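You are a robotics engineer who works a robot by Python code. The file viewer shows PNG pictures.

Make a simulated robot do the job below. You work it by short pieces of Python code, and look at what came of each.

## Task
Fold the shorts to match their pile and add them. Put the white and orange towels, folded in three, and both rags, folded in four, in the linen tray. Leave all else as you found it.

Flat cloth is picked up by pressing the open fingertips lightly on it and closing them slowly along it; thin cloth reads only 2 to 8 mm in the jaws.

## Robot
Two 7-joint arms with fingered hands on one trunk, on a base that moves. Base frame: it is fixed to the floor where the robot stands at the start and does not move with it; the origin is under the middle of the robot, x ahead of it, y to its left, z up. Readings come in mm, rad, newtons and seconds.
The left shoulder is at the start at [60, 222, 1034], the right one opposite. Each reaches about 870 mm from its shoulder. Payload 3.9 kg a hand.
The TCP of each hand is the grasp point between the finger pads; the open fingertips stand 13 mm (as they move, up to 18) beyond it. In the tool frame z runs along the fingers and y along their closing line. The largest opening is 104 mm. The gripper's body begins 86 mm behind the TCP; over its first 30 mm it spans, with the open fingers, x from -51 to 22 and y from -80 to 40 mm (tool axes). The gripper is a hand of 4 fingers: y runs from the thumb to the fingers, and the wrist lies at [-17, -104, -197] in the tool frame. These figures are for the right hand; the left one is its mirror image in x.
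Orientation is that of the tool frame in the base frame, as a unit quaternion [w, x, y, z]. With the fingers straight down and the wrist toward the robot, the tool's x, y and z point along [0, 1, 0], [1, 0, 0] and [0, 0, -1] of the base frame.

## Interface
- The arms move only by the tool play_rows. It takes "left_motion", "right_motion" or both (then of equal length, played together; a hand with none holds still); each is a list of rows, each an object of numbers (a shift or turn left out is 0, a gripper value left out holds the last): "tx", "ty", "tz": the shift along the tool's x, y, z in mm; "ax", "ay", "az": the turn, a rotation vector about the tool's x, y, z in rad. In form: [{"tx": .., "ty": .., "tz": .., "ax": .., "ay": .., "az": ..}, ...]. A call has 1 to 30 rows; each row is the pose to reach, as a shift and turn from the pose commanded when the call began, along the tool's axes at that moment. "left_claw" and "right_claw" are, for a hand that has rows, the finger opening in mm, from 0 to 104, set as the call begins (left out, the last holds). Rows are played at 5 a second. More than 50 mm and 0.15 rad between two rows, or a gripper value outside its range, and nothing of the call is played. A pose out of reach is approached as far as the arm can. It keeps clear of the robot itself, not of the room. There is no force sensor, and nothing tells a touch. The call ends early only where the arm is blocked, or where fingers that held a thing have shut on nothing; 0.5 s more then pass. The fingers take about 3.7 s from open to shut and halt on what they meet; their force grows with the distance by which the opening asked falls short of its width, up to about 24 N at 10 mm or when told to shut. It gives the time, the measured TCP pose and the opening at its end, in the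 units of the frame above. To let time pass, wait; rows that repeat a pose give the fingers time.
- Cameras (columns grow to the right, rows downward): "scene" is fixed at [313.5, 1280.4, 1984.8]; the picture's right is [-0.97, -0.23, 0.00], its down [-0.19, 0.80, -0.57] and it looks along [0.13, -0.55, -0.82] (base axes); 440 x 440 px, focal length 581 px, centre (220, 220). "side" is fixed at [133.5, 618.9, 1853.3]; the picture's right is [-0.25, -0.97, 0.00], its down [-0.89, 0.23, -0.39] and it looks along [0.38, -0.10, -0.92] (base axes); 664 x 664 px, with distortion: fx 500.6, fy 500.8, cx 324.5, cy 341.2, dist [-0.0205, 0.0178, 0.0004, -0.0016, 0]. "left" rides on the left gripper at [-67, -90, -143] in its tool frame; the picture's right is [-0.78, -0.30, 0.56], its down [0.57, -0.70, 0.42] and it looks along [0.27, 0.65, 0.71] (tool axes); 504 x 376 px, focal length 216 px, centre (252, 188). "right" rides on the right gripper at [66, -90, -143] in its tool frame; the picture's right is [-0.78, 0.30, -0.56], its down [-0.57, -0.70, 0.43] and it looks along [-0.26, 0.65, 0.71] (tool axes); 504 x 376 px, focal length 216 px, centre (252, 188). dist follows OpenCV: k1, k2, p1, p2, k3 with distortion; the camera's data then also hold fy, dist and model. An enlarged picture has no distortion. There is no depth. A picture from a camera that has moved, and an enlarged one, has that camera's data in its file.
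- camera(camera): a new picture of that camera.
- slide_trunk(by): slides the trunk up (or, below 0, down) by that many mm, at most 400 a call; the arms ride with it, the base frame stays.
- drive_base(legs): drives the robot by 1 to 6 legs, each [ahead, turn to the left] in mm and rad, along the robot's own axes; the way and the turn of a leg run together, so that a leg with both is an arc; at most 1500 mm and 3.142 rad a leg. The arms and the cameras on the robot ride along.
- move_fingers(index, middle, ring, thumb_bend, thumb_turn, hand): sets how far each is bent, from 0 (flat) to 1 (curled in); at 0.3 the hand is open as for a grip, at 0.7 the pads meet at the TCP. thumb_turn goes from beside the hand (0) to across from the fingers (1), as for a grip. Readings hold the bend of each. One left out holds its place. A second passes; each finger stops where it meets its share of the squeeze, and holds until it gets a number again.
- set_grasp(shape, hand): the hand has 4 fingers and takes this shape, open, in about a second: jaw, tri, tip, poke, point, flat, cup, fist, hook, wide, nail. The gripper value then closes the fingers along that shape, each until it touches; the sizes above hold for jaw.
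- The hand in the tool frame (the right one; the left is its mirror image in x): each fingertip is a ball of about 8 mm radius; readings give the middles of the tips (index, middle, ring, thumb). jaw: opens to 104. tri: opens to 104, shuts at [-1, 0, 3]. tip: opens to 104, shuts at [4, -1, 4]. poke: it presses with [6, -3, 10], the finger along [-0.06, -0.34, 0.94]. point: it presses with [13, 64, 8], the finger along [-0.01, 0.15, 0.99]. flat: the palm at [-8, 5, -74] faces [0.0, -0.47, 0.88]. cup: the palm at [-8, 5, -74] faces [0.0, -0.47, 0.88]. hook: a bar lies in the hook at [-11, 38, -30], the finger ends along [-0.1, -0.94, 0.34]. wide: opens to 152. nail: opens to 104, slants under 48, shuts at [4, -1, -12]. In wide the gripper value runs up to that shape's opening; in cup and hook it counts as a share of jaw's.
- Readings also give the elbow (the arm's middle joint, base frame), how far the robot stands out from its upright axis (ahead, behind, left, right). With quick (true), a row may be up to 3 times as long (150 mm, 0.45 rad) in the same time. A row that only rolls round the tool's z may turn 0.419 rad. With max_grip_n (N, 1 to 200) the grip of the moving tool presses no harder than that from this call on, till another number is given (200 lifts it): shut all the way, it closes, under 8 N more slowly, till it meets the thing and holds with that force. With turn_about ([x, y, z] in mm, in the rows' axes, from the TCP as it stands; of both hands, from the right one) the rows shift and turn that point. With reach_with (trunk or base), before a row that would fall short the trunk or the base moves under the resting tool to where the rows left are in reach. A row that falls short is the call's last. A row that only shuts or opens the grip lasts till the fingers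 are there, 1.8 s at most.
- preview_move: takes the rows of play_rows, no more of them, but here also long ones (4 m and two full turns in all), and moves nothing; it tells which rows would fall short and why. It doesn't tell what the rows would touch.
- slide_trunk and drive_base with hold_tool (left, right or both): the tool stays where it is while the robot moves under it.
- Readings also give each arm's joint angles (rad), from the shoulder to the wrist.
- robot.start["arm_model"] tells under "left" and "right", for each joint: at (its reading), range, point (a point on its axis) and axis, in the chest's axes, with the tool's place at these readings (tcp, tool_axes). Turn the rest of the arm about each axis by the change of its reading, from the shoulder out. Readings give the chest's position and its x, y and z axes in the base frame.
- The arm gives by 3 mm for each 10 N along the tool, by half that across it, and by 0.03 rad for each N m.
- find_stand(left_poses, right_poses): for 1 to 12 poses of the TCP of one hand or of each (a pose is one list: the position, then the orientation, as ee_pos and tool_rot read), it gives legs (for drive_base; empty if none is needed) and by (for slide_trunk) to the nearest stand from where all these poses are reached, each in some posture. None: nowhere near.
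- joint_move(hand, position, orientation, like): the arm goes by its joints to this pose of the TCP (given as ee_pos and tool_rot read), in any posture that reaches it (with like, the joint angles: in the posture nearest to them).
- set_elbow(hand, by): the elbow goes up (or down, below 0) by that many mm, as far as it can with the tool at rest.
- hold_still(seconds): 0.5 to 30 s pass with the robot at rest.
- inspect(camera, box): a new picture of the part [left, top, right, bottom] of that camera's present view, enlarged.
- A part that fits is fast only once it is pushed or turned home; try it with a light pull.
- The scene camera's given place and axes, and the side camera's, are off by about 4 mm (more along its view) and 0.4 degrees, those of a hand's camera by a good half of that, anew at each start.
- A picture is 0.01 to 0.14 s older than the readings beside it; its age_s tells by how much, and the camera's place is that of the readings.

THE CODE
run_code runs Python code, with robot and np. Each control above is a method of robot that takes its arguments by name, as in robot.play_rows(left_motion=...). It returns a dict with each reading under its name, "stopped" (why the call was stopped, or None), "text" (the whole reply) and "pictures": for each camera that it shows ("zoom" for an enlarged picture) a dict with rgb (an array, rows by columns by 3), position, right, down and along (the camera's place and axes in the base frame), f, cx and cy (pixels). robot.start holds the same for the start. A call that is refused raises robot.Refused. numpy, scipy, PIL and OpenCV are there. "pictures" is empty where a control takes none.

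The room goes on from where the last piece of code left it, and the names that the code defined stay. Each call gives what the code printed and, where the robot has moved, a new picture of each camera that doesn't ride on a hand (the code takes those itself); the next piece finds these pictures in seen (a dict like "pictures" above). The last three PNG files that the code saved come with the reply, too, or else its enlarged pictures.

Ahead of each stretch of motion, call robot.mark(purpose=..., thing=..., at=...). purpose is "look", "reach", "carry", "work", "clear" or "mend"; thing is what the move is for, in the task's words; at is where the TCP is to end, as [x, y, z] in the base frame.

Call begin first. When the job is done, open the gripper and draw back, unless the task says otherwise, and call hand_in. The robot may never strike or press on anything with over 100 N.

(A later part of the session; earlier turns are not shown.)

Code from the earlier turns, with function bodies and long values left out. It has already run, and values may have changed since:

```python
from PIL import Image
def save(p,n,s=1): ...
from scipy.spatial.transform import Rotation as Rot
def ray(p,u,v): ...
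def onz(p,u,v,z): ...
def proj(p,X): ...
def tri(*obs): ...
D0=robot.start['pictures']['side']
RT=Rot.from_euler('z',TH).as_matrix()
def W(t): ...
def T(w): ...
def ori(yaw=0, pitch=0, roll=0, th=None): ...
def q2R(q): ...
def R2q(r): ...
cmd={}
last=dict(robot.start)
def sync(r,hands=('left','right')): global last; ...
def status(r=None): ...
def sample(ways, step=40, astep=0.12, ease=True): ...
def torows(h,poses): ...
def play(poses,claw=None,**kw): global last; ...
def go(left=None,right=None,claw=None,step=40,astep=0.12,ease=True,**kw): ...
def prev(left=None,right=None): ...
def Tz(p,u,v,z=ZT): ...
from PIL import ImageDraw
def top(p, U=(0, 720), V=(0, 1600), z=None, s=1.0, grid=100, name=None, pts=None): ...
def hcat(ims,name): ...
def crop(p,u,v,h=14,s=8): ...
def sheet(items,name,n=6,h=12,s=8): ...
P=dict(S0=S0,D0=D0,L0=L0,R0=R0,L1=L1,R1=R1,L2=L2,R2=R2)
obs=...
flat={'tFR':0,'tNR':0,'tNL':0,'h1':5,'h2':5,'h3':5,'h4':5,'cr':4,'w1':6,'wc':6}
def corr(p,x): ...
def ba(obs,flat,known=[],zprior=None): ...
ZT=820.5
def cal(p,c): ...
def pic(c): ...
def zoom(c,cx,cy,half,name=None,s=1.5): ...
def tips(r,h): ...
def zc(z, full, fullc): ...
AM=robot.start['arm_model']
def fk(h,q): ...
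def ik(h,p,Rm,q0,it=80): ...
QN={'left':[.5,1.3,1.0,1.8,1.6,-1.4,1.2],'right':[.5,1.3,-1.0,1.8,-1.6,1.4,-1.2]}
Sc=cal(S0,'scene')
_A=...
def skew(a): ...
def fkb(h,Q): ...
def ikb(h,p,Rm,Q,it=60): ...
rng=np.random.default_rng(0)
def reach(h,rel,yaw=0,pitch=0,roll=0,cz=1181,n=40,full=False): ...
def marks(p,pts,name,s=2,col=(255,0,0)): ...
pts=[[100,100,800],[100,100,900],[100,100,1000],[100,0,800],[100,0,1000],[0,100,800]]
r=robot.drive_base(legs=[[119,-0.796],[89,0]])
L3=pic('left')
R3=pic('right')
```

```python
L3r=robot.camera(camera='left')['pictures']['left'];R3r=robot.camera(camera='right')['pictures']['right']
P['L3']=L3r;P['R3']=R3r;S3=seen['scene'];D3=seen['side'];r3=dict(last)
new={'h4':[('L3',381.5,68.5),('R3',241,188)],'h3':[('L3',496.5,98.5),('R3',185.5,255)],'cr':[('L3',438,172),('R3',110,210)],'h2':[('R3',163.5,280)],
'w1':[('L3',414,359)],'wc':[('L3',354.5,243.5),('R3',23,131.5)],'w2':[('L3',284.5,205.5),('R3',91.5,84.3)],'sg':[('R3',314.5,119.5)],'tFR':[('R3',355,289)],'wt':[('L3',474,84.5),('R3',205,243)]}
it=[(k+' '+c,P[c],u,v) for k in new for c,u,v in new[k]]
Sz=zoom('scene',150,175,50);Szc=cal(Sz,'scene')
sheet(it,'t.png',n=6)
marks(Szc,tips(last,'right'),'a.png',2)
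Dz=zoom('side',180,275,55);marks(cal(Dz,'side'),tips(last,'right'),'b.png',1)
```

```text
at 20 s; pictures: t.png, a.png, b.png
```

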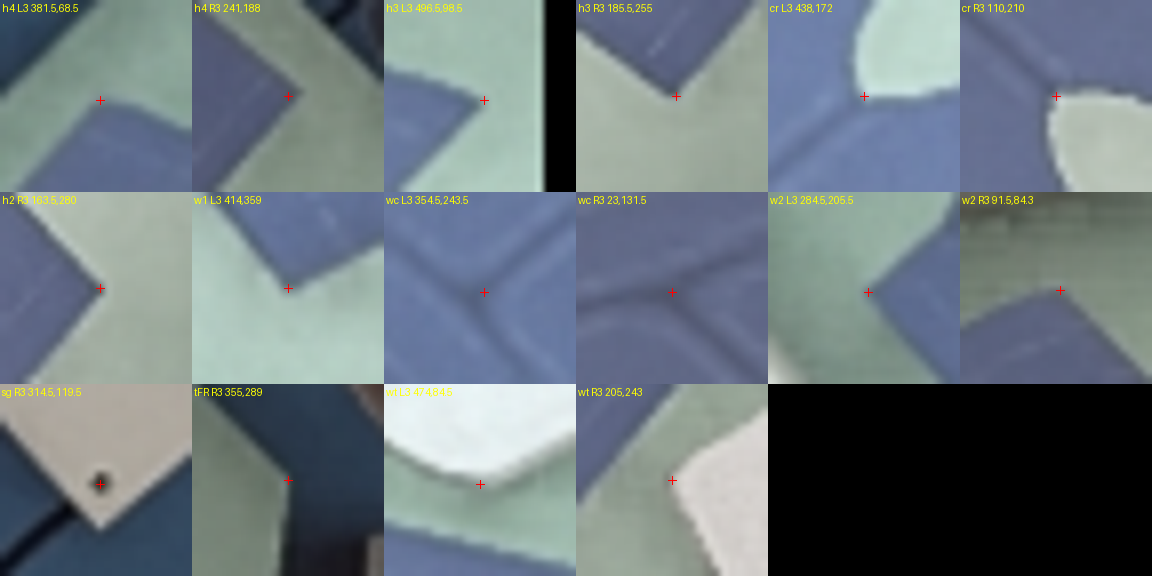

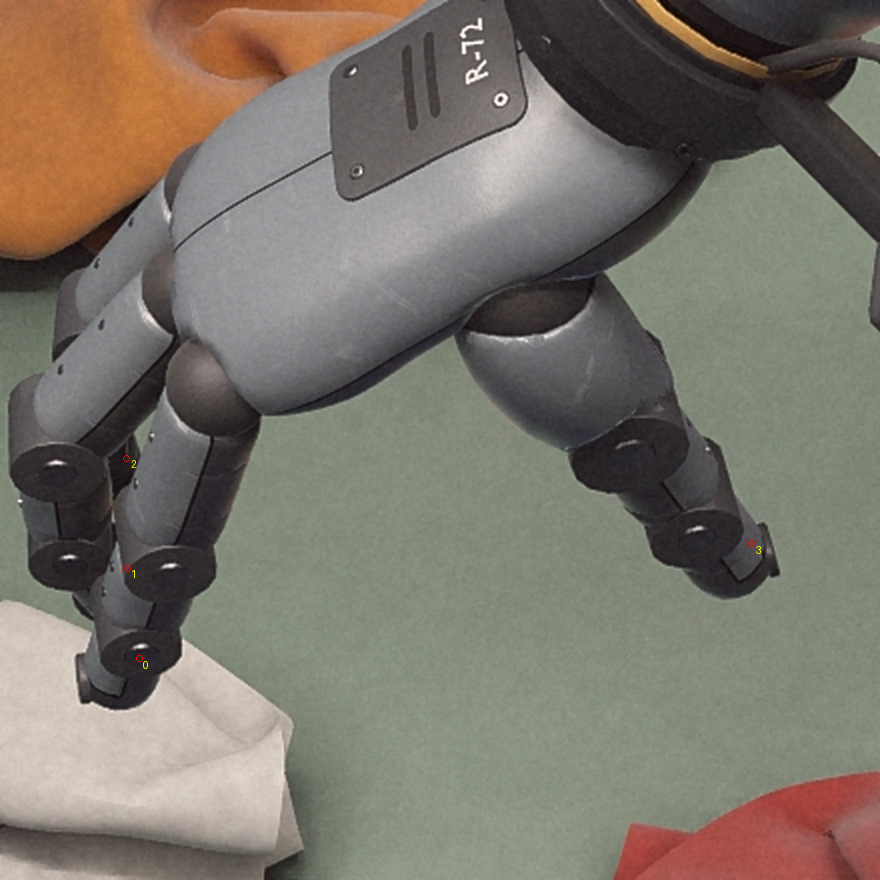

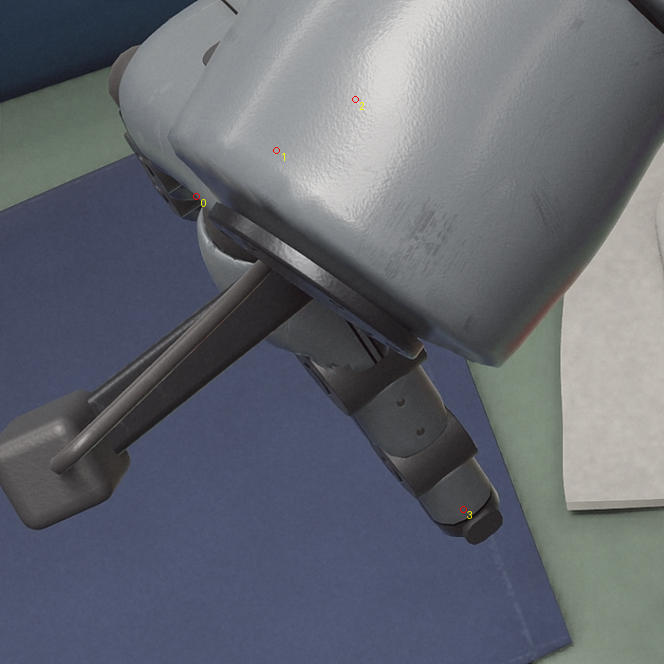

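```python
new={'h4':[('L3',381.5,68.5),('R3',242.6,187.6)],'h3':[('L3',496.2,98.6),('R3',185.4,255)],'cr':[('L3',437.7,172.3),('R3',109.4,210)],'h2':[('R3',163.7,280)],
'w1':[('L3',414.2,359.3)],'wc':[('L3',353.2,243.8),('R3',22.6,131.2)],'w2':[('L3',284.5,205.3),('R3',91.3,83.7)],'sg':[('R3',314.5,119.2)],'tFR':[('R3',355.1,289.3)],'wt':[('L3',474,84.3),('R3',204.9,243)]}
for k in new: obs[k]=obs.get(k,[])+new[k]
flat['w2']=6
P['Sz']=Sz;P['Dz']=Dz;tp=tips(r3,'right')
known=[('Sz',60.5,337.5,tp[0],7),('Sz',364.5,281,tp[3],7),('Dz',459,503,tp[3],12),('S0',260,204,tips(robot.start,'left')[2],1.2),('S0',231.5,45.3,tips(robot.start,'right')[0],1.2),('S0',276.3,48.8,tips(robot.start,'right')[3],1.2),('D0',537.6,260.2,tips(robot.start,'right')[0],1.2)]
C,E,zt,X=ba(obs,flat,known)
print(zt)
for c in C:print(c,C[c][:3].round(1),C[c][3:].round(4))
for k in X:print(k,T(X[k]).round(1))
CAL={'scene':C['S'],'side':C['D'],'left':C['L'],'right':C['R']}
ZT=zt
top(cal(D0,'side'),(-20,740),(-30,1100),z=ZT+4,s=1.2,name='t.png')
print(prev(left=[(W([520,1000,900]),ori(0))],right=[(W([640,600,900]),ori(0))]))
print(prev(left=[(W([520,1000,836]),ori(0))],right=[(W([645,600,836]),ori(0))]))
```

```text
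h3 R1 [-0.2 -1. ]
822.2909120906517
S [ 3.9  3.4 -5.2] [-0.0047  0.0016  0.0025]
D [ 2.2  0.  -4.5] [0.0012 0.0019 0.0002]
L [ 0.4 -2.5  0.6] [0.0008 0.005  0.0002]
R [-1.7  0.4 -2.9] [ 0.0012 -0.0023  0.0048]
tFR [711.  -10.6 822.2]
tNR [ -4.   -9.5 822.3]
tNL [-1.4000e+00  1.5409e+03  8.2230e+02]
h1 [ 38.5 557.3 828. ]
h2 [319.8 557.5 826.9]
h3 [388.7 557.3 826.2]
h4 [669.6 555.9 829.2]
cr [354.2 745.9 824.2]
w1 [ 161.  1035.9  831.3]
wc [355.3 973.7 826.3]
y1 [422.7 -92.4 863.1]
y2 [120.1 -83.7 864. ]
sg [ 715.1  567.1 1130.5]
wt [440.9 541.7 831.3]
w2 [ 551.2 1034.9  830.4]
every row is in reach
left fingertips at the last pose, as now bent (base frame): [[777.0, 1180.0, 896.0], [774.0, 1203.0, 895.0], [771.0, 1227.0, 899.0], [657.0, 1175.0, 899.0]]
right fingertips at the last pose, as now bent (base frame): [[951.0, 826.0, 896.0], [955.0, 803.0, 895.0], [958.0, 779.0, 899.0], [835.0, 796.0, 898.0]]
every row is in reach
left fingertips at the last pose, as now bent (base frame): [[777.0, 1180.0, 832.0], [774.0, 1203.0, 831.0], [771.0, 1227.0, 835.0], [657.0, 1175.0, 835.0]]
right fingertips at the last pose, as now bent (base frame): [[955.0, 826.0, 832.0], [960.0, 804.0, 831.0], [963.0, 780.0, 835.0], [839.0, 797.0, 834.0]]
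at 20 s; pictures: scene, side, t.png
```

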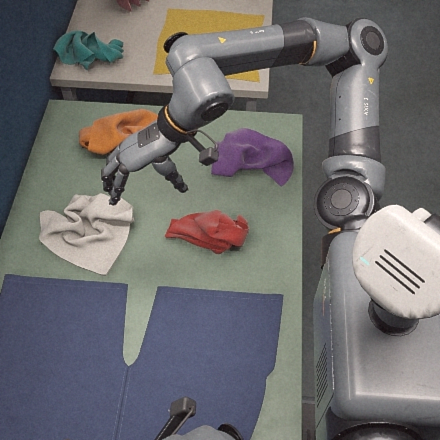

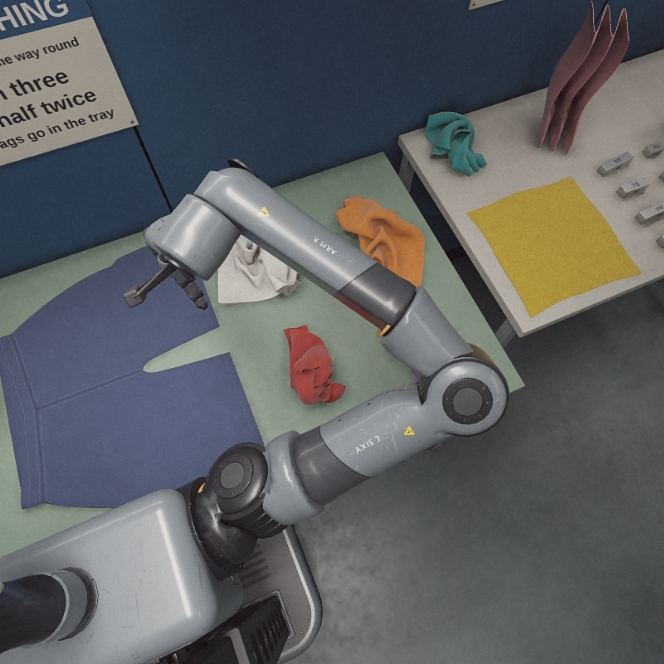

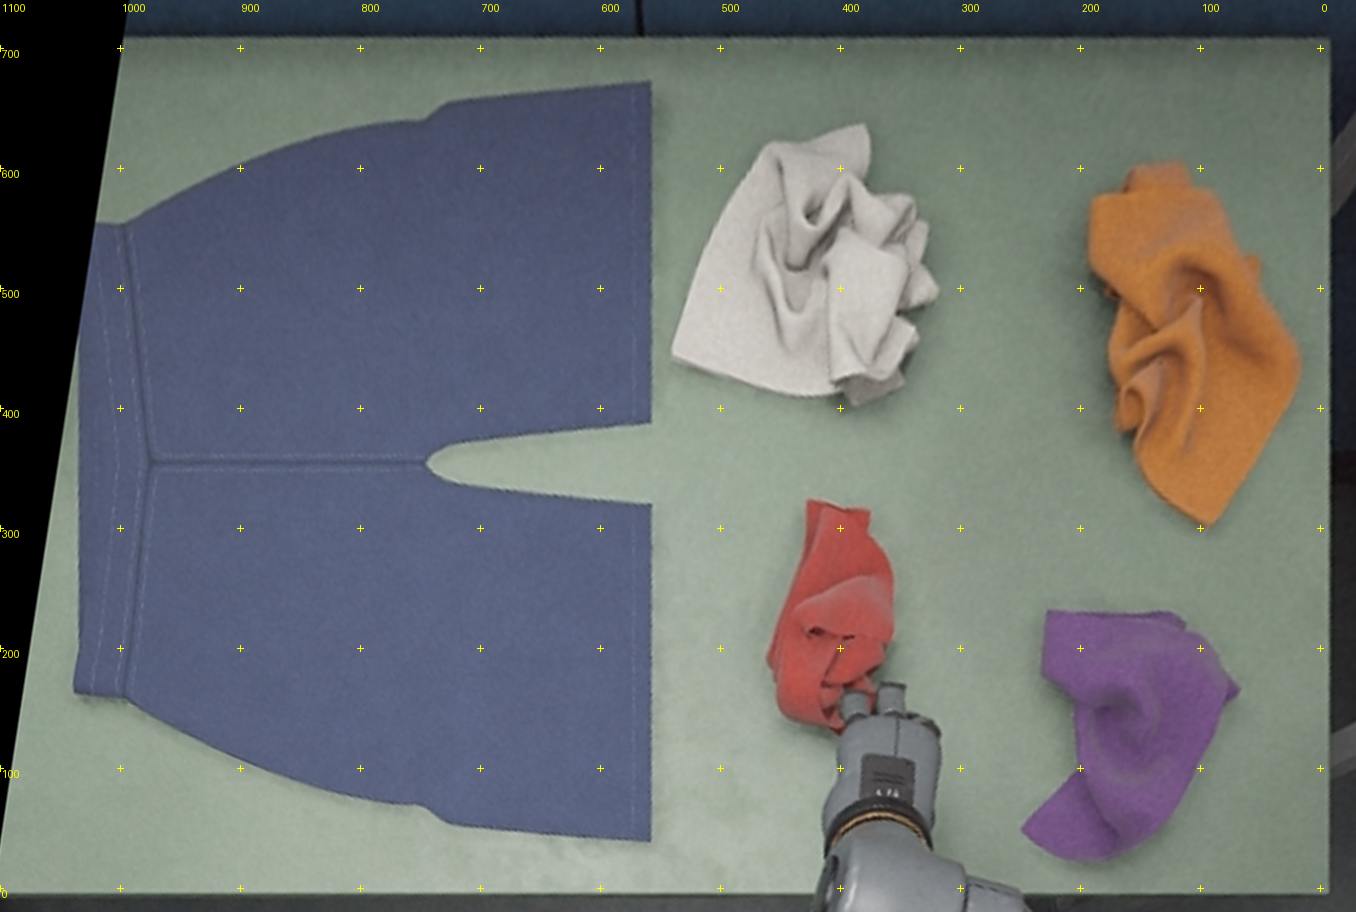

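```python
robot.mark(purpose='reach',thing='shorts',at=W([642,596,838]).tolist())
r=go(left=[(W([505,1004,930]),ori(0)),(W([524,1002,865]),ori(0))],right=[(W([615,594,930]),ori(0)),(W([642,596,865]),ori(0))],claw=dict(left=46,right=46))
status()
for h in('left','right'):print(r[h+'_fingertips'],r[h+'_bend'])
def hands(name='h.png',s=1.5):
    global Lp,Rp
    Lp=pic('left');Rp=pic('right')
    hcat([Image.fromarray(p['rgb']).resize((int(504*s),int(376*s)),Image.LANCZOS) for p in(Lp,Rp)],name)
hands()
a=zoom('left',262,245,70);b=zoom('right',242,245,70)
hcat([marks(cal(a,'left'),tips(r,'left'),None,1.5),marks(cal(b,'right'),tips(r,'right'),None,1.5)],'z.png')
```

```text
left T [ 524.7 1001.9  864.1] err [ 0.7 -0.  -0.9] rot err 0.008 gap 45.1 elb [ 130. 1214. 1062.] q [ 0.72  0.91 -0.9   1.72  0.61 -1.11  0.96]
right T [642.8 595.8 863.7] err [ 0.8 -0.1 -1.3] rot err 0.008 gap 45.1 elb [ 220.  470. 1122.] q [ 1.14  0.69 -1.02  0.73 -2.    0.83 -2.83]
base [-128.  801.] 0.014 chest z 1181.4 t 24.1 stopped None
[[-10.2, 30.4, 4.3], [10.6, 29.8, 4.1], [32.5, 30.9, -0.3], [0.4, -30.8, 3.2]] [0.53, 0.53, 0.52, 0.53, 1.0]
[[10.4, 29.7, 4.0], [-11.0, 30.6, 4.1], [-31.4, 30.8, 1.5], [0.2, -30.4, 2.7]] [0.53, 0.52, 0.52, 0.53, 1.0]
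at 24 s; pictures: scene, side, h.png, z.png
```

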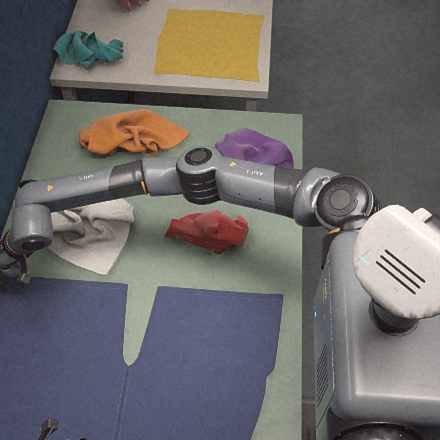

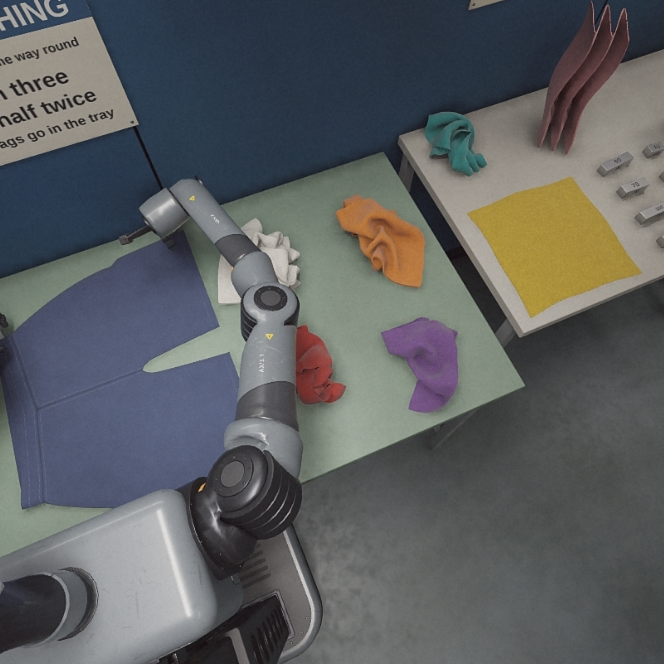

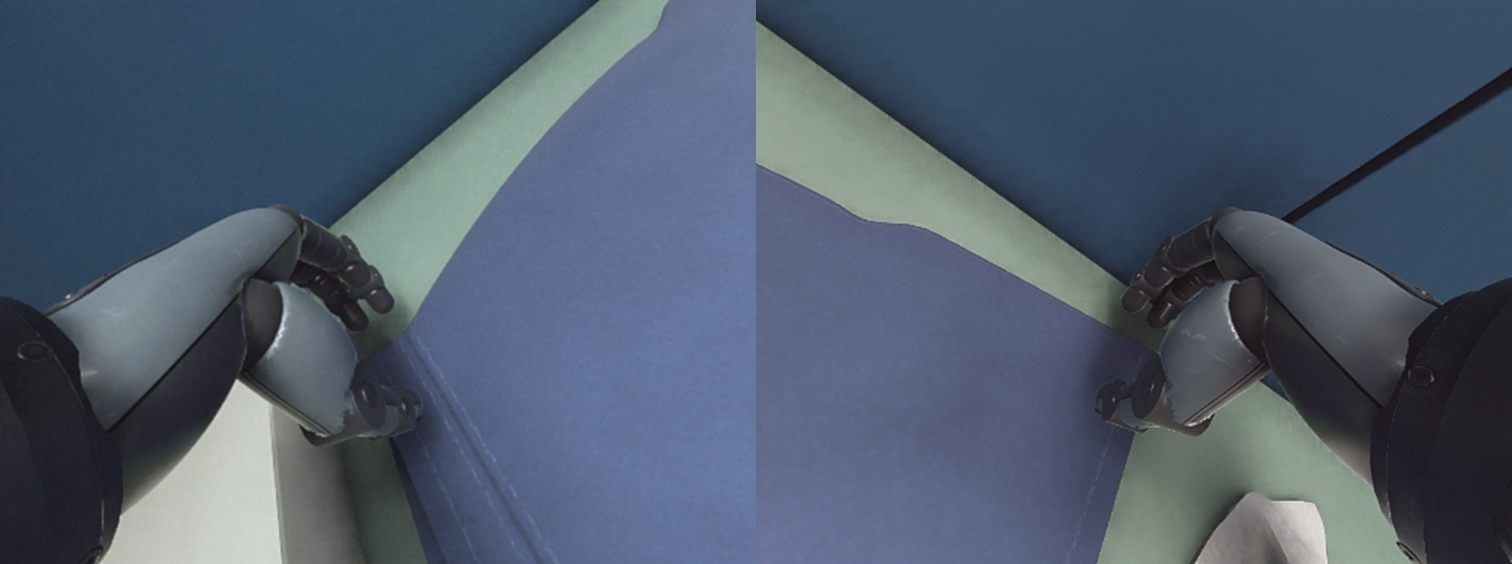

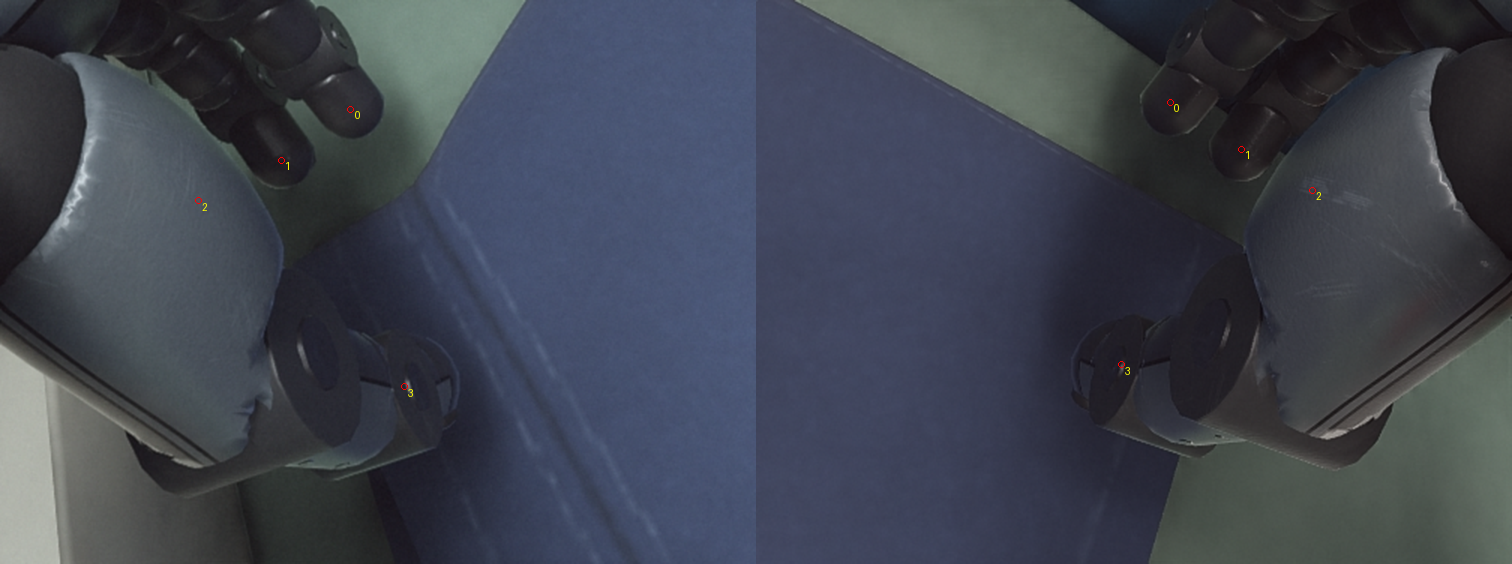

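```python
def rel(h,d=(0,0,0),R=None):
    # pose moved by d in the table frame from the commanded one
    return (cmd[h][0]+RT@np.array(d,float),cmd[h][1] if R is None else R)
r=go(left=[(W([523,1002,834]),ori(0))],right=[(W([641,596,834]),ori(0))],step=9)
status()
for h in('left','right'):print(r[h+'_fingertips'],r[h+'_bend'])
def close_up(name='z.png'):
    a=zoom('left',262,245,70);b=zoom('right',242,245,70)
    hcat([Image.fromarray(p['rgb']).resize((756,564),Image.LANCZOS) for p in(a,b)],name)
close_up()
```

```text
left T [ 523.4 1001.9  833.4] err [ 0.4  0.  -0.6] rot err 0.008 gap 45.1 elb [ 126. 1209. 1050.] q [ 0.69  0.88 -0.92  1.67  0.56 -1.05  0.96]
right T [641.4 596.5 835.3] err [0.3 0.5 1.3] rot err 0.008 gap 45.1 elb [ 220.  479. 1110.] q [ 1.12  0.65 -1.03  0.68 -2.    0.77 -2.85]
base [-128.  801.] 0.014 chest z 1181.5 t 25.4 stopped None
[[-10.2, 30.4, 4.3], [10.6, 29.8, 4.1], [32.5, 30.9, -0.3], [0.4, -30.8, 3.2]] [0.53, 0.53, 0.52, 0.53, 1.0]
[[10.4, 29.7, 4.0], [-11.0, 30.6, 4.1], [-31.4, 30.8, 1.5], [0.2, -30.4, 2.7]] [0.53, 0.52, 0.52, 0.53, 1.0]
at 25 s; pictures: scene, side, z.png
```

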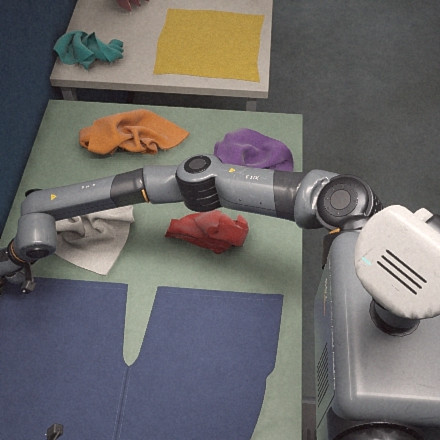

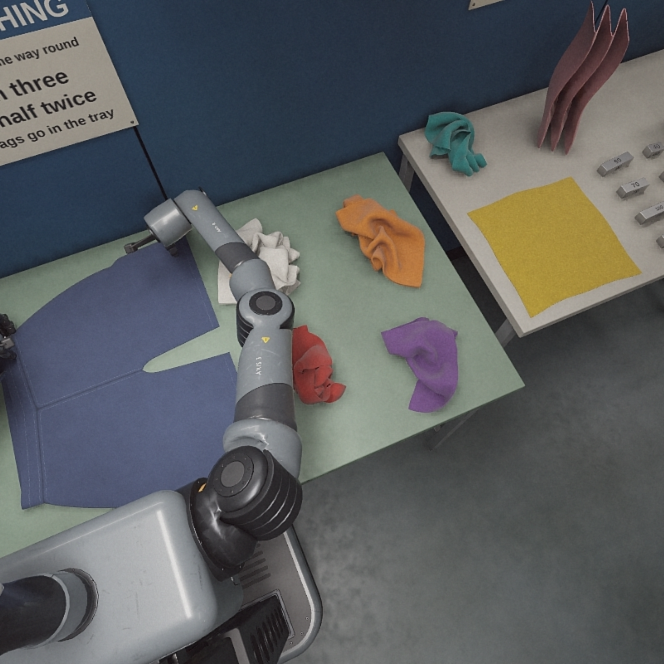

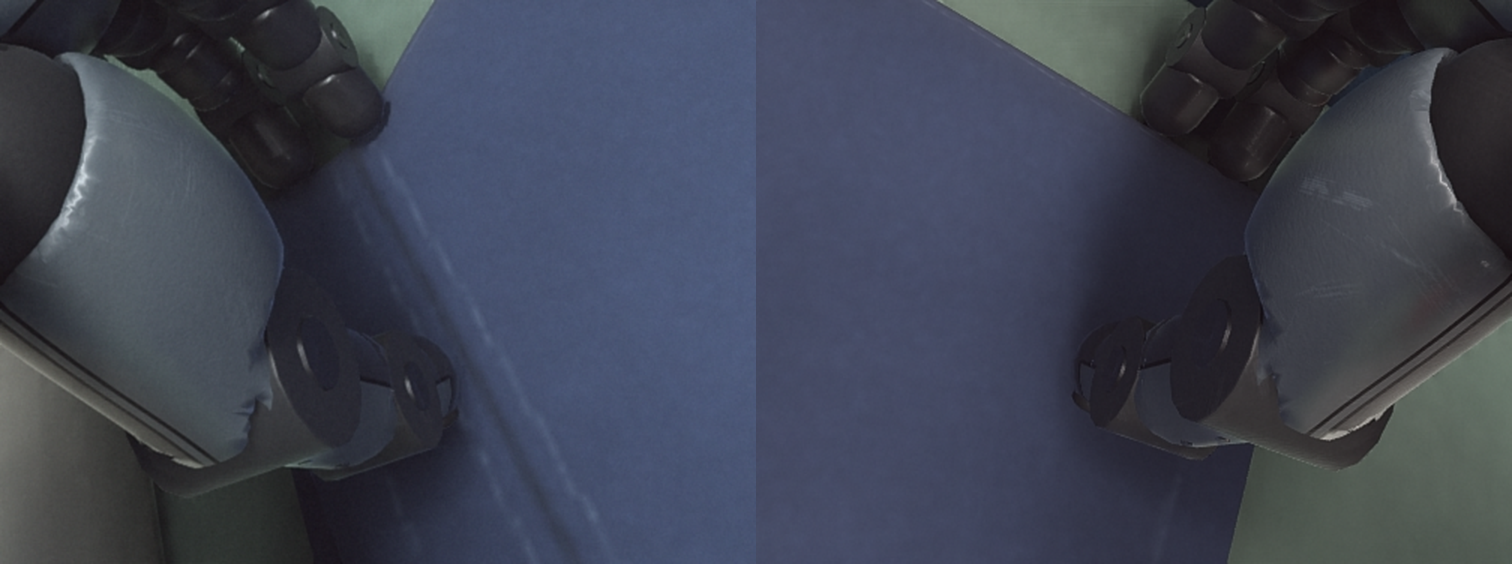

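```python
def hold(hs,n): return {h:[cmd[h]]*n for h in hs}
pl=rel('left',(0,0,-3))
r=play({'left':[pl]*10,'right':[cmd['right']]*10},claw=dict(left=0,right=0))
status()
for h in('left','right'):print(r[h+'_fingertips'],r[h+'_bend'])
close_up()
```

```text
left T [ 522.9 1001.4  832.9] err [ 0.  -0.6  1.9] rot err 0.006 gap 0.0 elb [ 126. 1208. 1049.] q [ 0.69  0.87 -0.92  1.67  0.56 -1.05  0.96]
right T [641.2 597.  835.5] err [0.  1.  1.5] rot err 0.002 gap 0.5 elb [ 220.  480. 1110.] q [ 1.12  0.64 -1.03  0.67 -2.    0.77 -2.84]
base [-128.  801.] 0.014 chest z 1181.4 t 27.9 stopped None
[[-7.2, 4.7, 4.4], [10.5, 5.7, 5.0], [29.5, 1.8, -0.5], [-0.7, -12.3, 4.3]] [0.69, 0.7, 0.72, 0.69, 1.0]
[[8.0, 0.3, 3.1], [-10.8, -0.2, 1.5], [-29.2, 0.4, 0.1], [0.3, -15.5, 2.0]] [0.71, 0.72, 0.72, 0.63, 1.0]
at 28 s; pictures: scene, side, z.png
```

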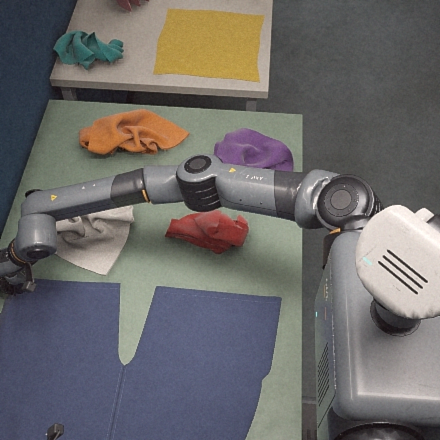

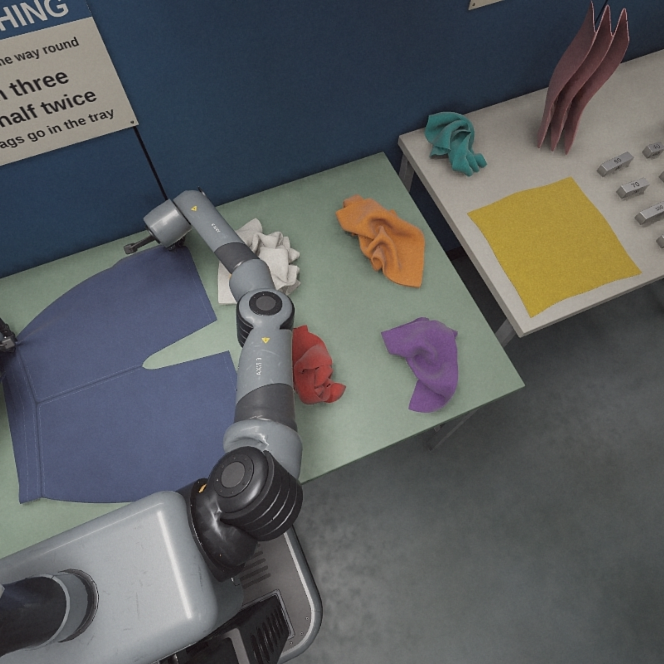

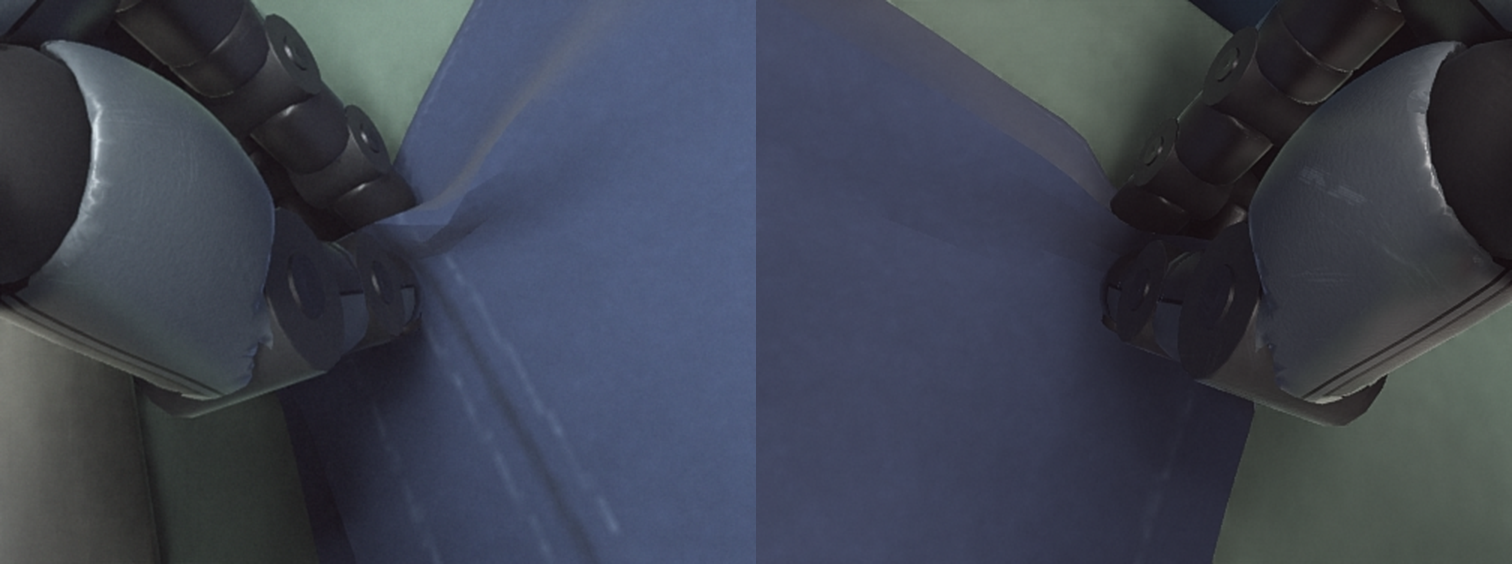

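```python
robot.mark(purpose='work',thing='shorts',at=W([90,596,850]).tolist())
r=go(left=[rel('left',(-3,0,20)),rel('left',(-22,0,62))],right=[rel('right',(-3,0,20)),rel('right',(-25,0,65))],step=18)
status();hands();close_up()
```

```text
left T [ 501.6 1002.   892.1] err [ 0.6  0.1 -0.9] rot err 0.003 gap 0.0 elb [ 119. 1230. 1073.] q [ 0.7   0.98 -0.86  1.86  0.63 -1.17  0.99]
right T [616.8 595.8 898.4] err [ 0.8 -0.1 -0.6] rot err 0.002 gap 0.0 elb [ 206.  434. 1140.] q [ 1.14  0.84 -1.05  1.   -2.02  0.91 -2.68]
base [-128.  801.] 0.014 chest z 1181.5 t 29.6 stopped None
at 30 s; pictures: scene, side, h.png, z.png
```

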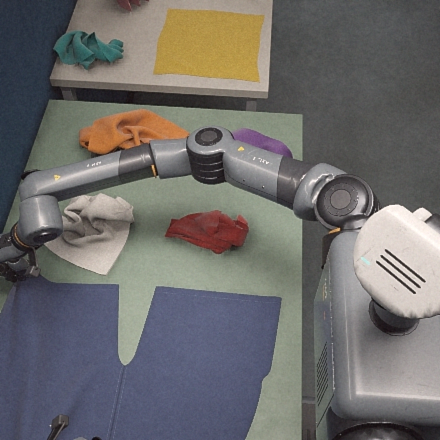

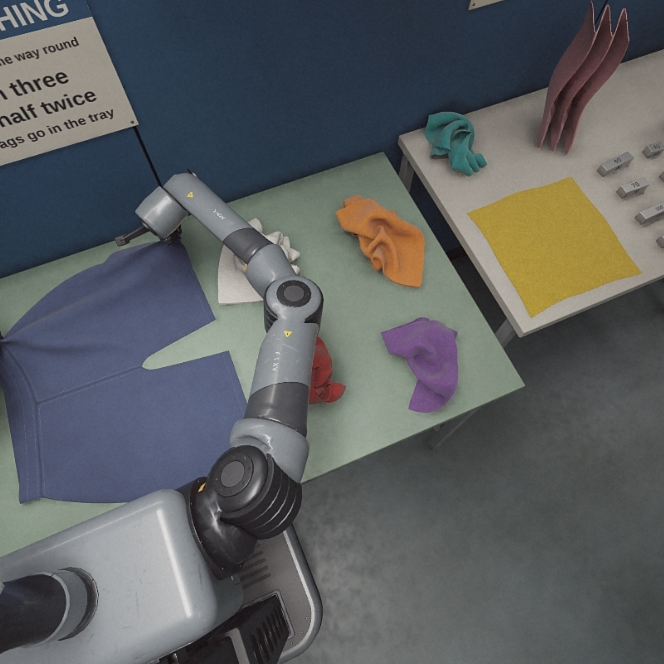

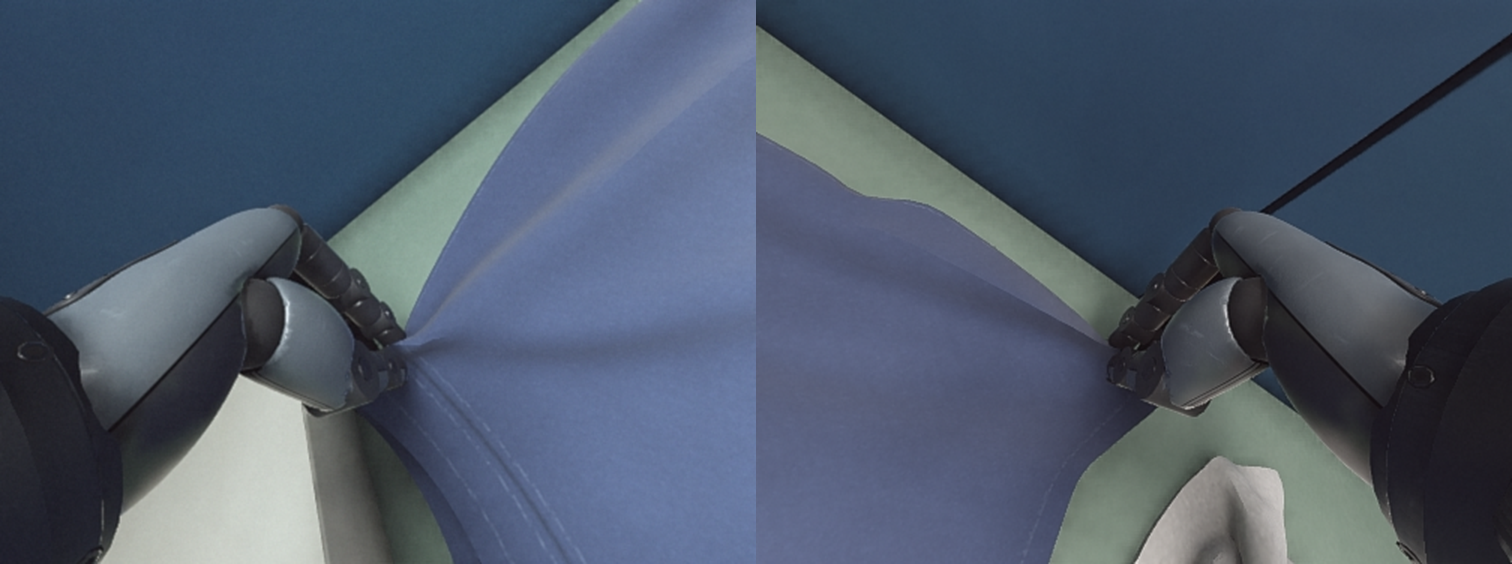

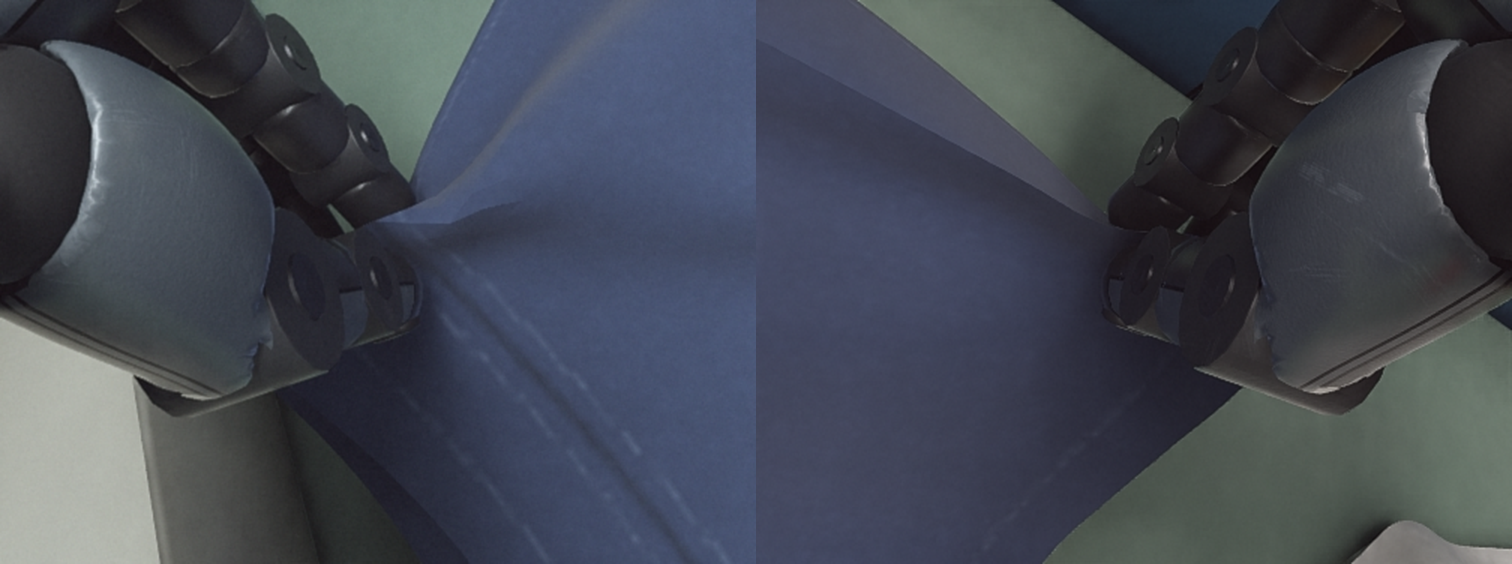

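```python
Dc=pic('side');Sc_=pic('scene')
print('w1',Tz(Dc,20,502,ZT+6),'wc',Tz(Dc,37,403,ZT+4),'cr',Tz(Dc,142,367,ZT+3),Tz(Sc_,124,364,ZT+3),'h2',Tz(Dc,229,351,ZT+4),'h1',Tz(Sc_,280,297,ZT+5),Tz(Sc_,155.5,286.5,ZT+5))
Uc=364.;ZC=834.
def arc(h,R,H,V,a0,a1,n=6,yaw=(0,0),pitch=(0,0)):
    return [(W([Uc+R*np.cos(a),V,ZC+H*np.sin(a)]),ori(y,p)) for a,y,p in zip(np.linspace(a0,a1,n+1)[1:],np.linspace(*yaw,n+1)[1:],np.linspace(*pitch,n+1)[1:])]
aL=np.arccos(100/160);aR=np.arccos(100/278)
r=go(left=arc('left',160,155,1001,.42,aL,pitch=(0,.15)),right=arc('right',278,262,598,.3,aR,pitch=(0,.15)),step=30)
status();hands()
```

```text
w1 [ 178. 1039.  828.] wc [369. 972. 826.] cr [361. 745. 825.] [365. 742. 825.] h2 [322. 557. 826.] h1 [ 46. 563. 827.] [325. 559. 827.]
left T [ 464.8 1000.6  954.7] err [ 0.8 -0.3 -0.3] rot err 0.002 gap 0.0 elb [  84. 1260. 1088.] q [ 0.59  1.13 -0.75  2.14  0.52 -1.21  1.11]
right T [ 464.7  598.1 1077.5] err [ 0.7  0.2 -1. ] rot err 0.003 gap 0.0 elb [ 101.  329. 1234.] q [ 1.18  1.44 -0.9   1.9  -1.96  1.16 -2.3 ]
base [-128.  801.] 0.014 chest z 1181.5 t 32.4 stopped None
at 33 s; pictures: scene, side, h.png
```

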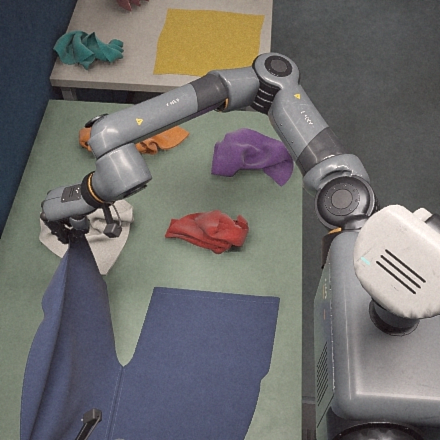

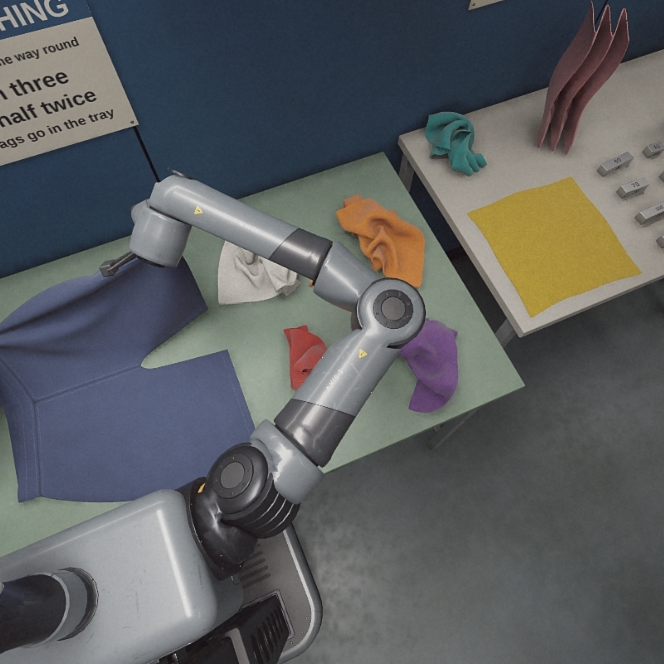

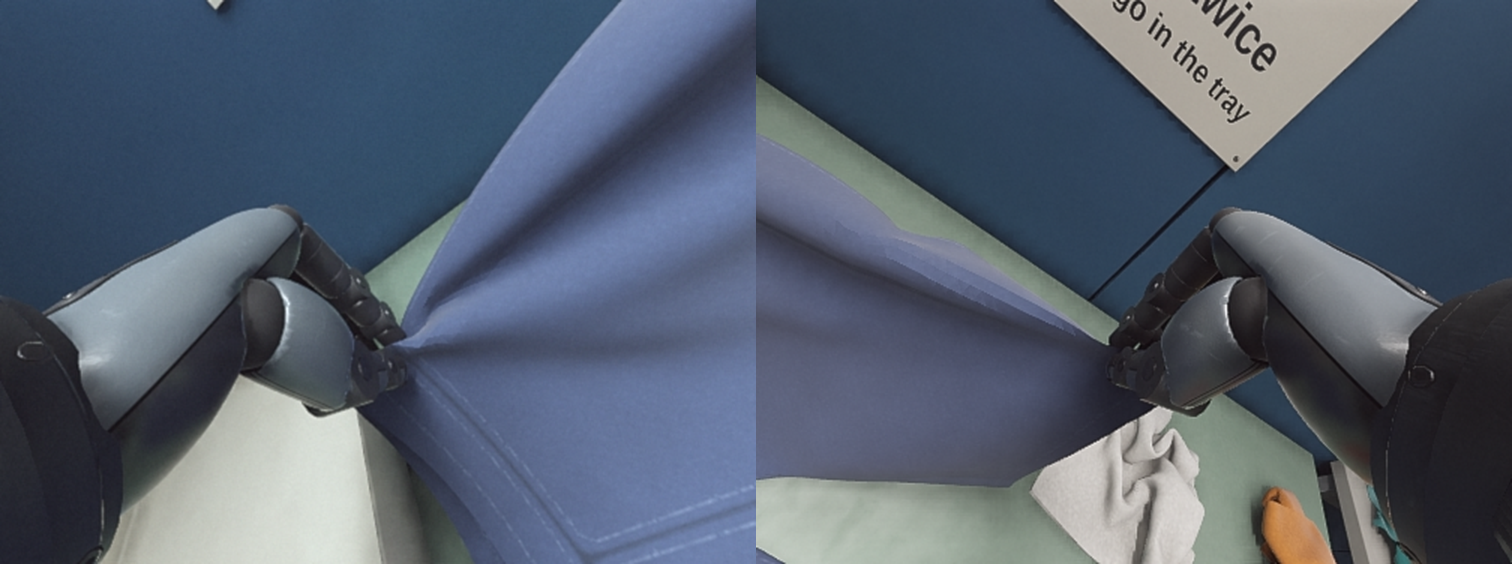

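```python
r=robot.drive_base(legs=[[-200,0]]);sync(r);status();hands()
```

```text
left T [260.6 998.1 957.3] err [0. 0. 0.] rot err 0.000 gap 0.0 elb [-116. 1258. 1088.] q [ 0.59  1.13 -0.76  2.14  0.52 -1.2   1.11]
right T [ 259.7  595.9 1080.6] err [0. 0. 0.] rot err 0.000 gap 0.0 elb [ -99.  327. 1233.] q [ 1.18  1.44 -0.9   1.9  -1.96  1.16 -2.3 ]
base [-331.  801.] 0.005 chest z 1181.4 t 34.6 stopped None
at 36 s; pictures: scene, side, h.png
```

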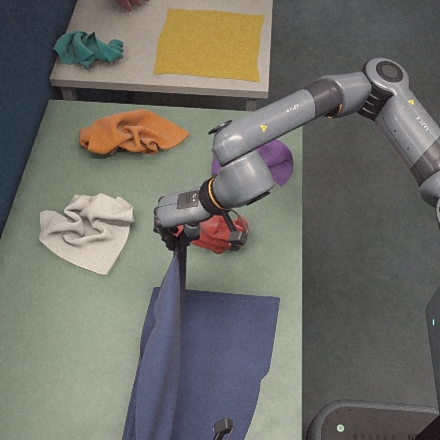

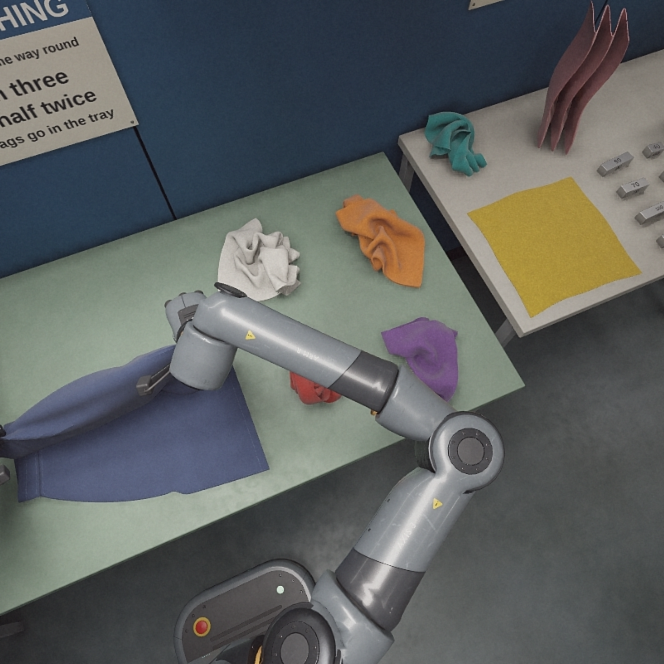

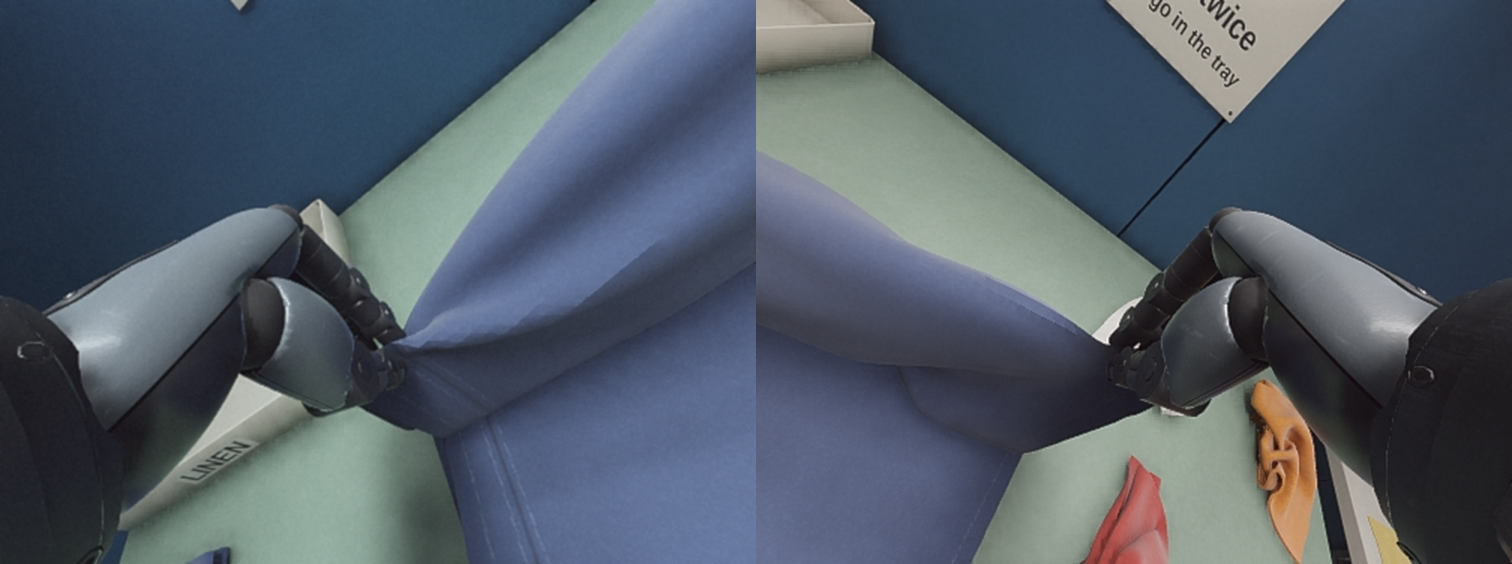

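```python
Lw=[(W([235,1001,935]),ori(0,.22)),(W([212,1002,900]),ori(0,.3)),(W([203,1003,875]),ori(0,.35)),(W([200,1003,856]),ori(0,.38))]
Rw=[(W([185,597,1030]),ori(0.08,.22)),(W([118,598,950]),ori(0.14,.3)),(W([86,599,895]),ori(0.18,.35)),(W([76,599,856]),ori(0.2,.38))]
t=prev(left=Lw,right=Rw);print(t)
if t.startswith('every'):
    r=go(left=Lw,right=Rw,step=32);status();hands()
```

```text
every row is in reach
left fingertips at the last pose, as now bent (base frame): [[410.0, 1134.0, 851.0], [408.0, 1152.0, 851.0], [399.0, 1169.0, 854.0], [392.0, 1139.0, 846.0]]
right fingertips at the last pose, as now bent (base frame): [[338.0, 730.0, 852.0], [344.0, 713.0, 850.0], [349.0, 695.0, 854.0], [327.0, 719.0, 846.0]]
left T [ 203.6 1002.6  854.3] err [ 3.7  0.1 -1.7] rot err 0.005 gap 0.0 elb [-207. 1266. 1035.] q [ 0.15  1.09 -0.82  2.16 -0.23 -0.93  1.41]
right T [ 79.7 599.2 854. ] err [ 3.7  0.7 -2. ] rot err 0.010 gap 0.0 elb [-344.  330. 1049.] q [-0.5   1.04 -0.05  2.45 -2.86  0.69 -2.44]
base [-331.  801.] 0.004 chest z 1182.5 t 40.4 stopped None
at 40 s; pictures: scene, side, h.png
```

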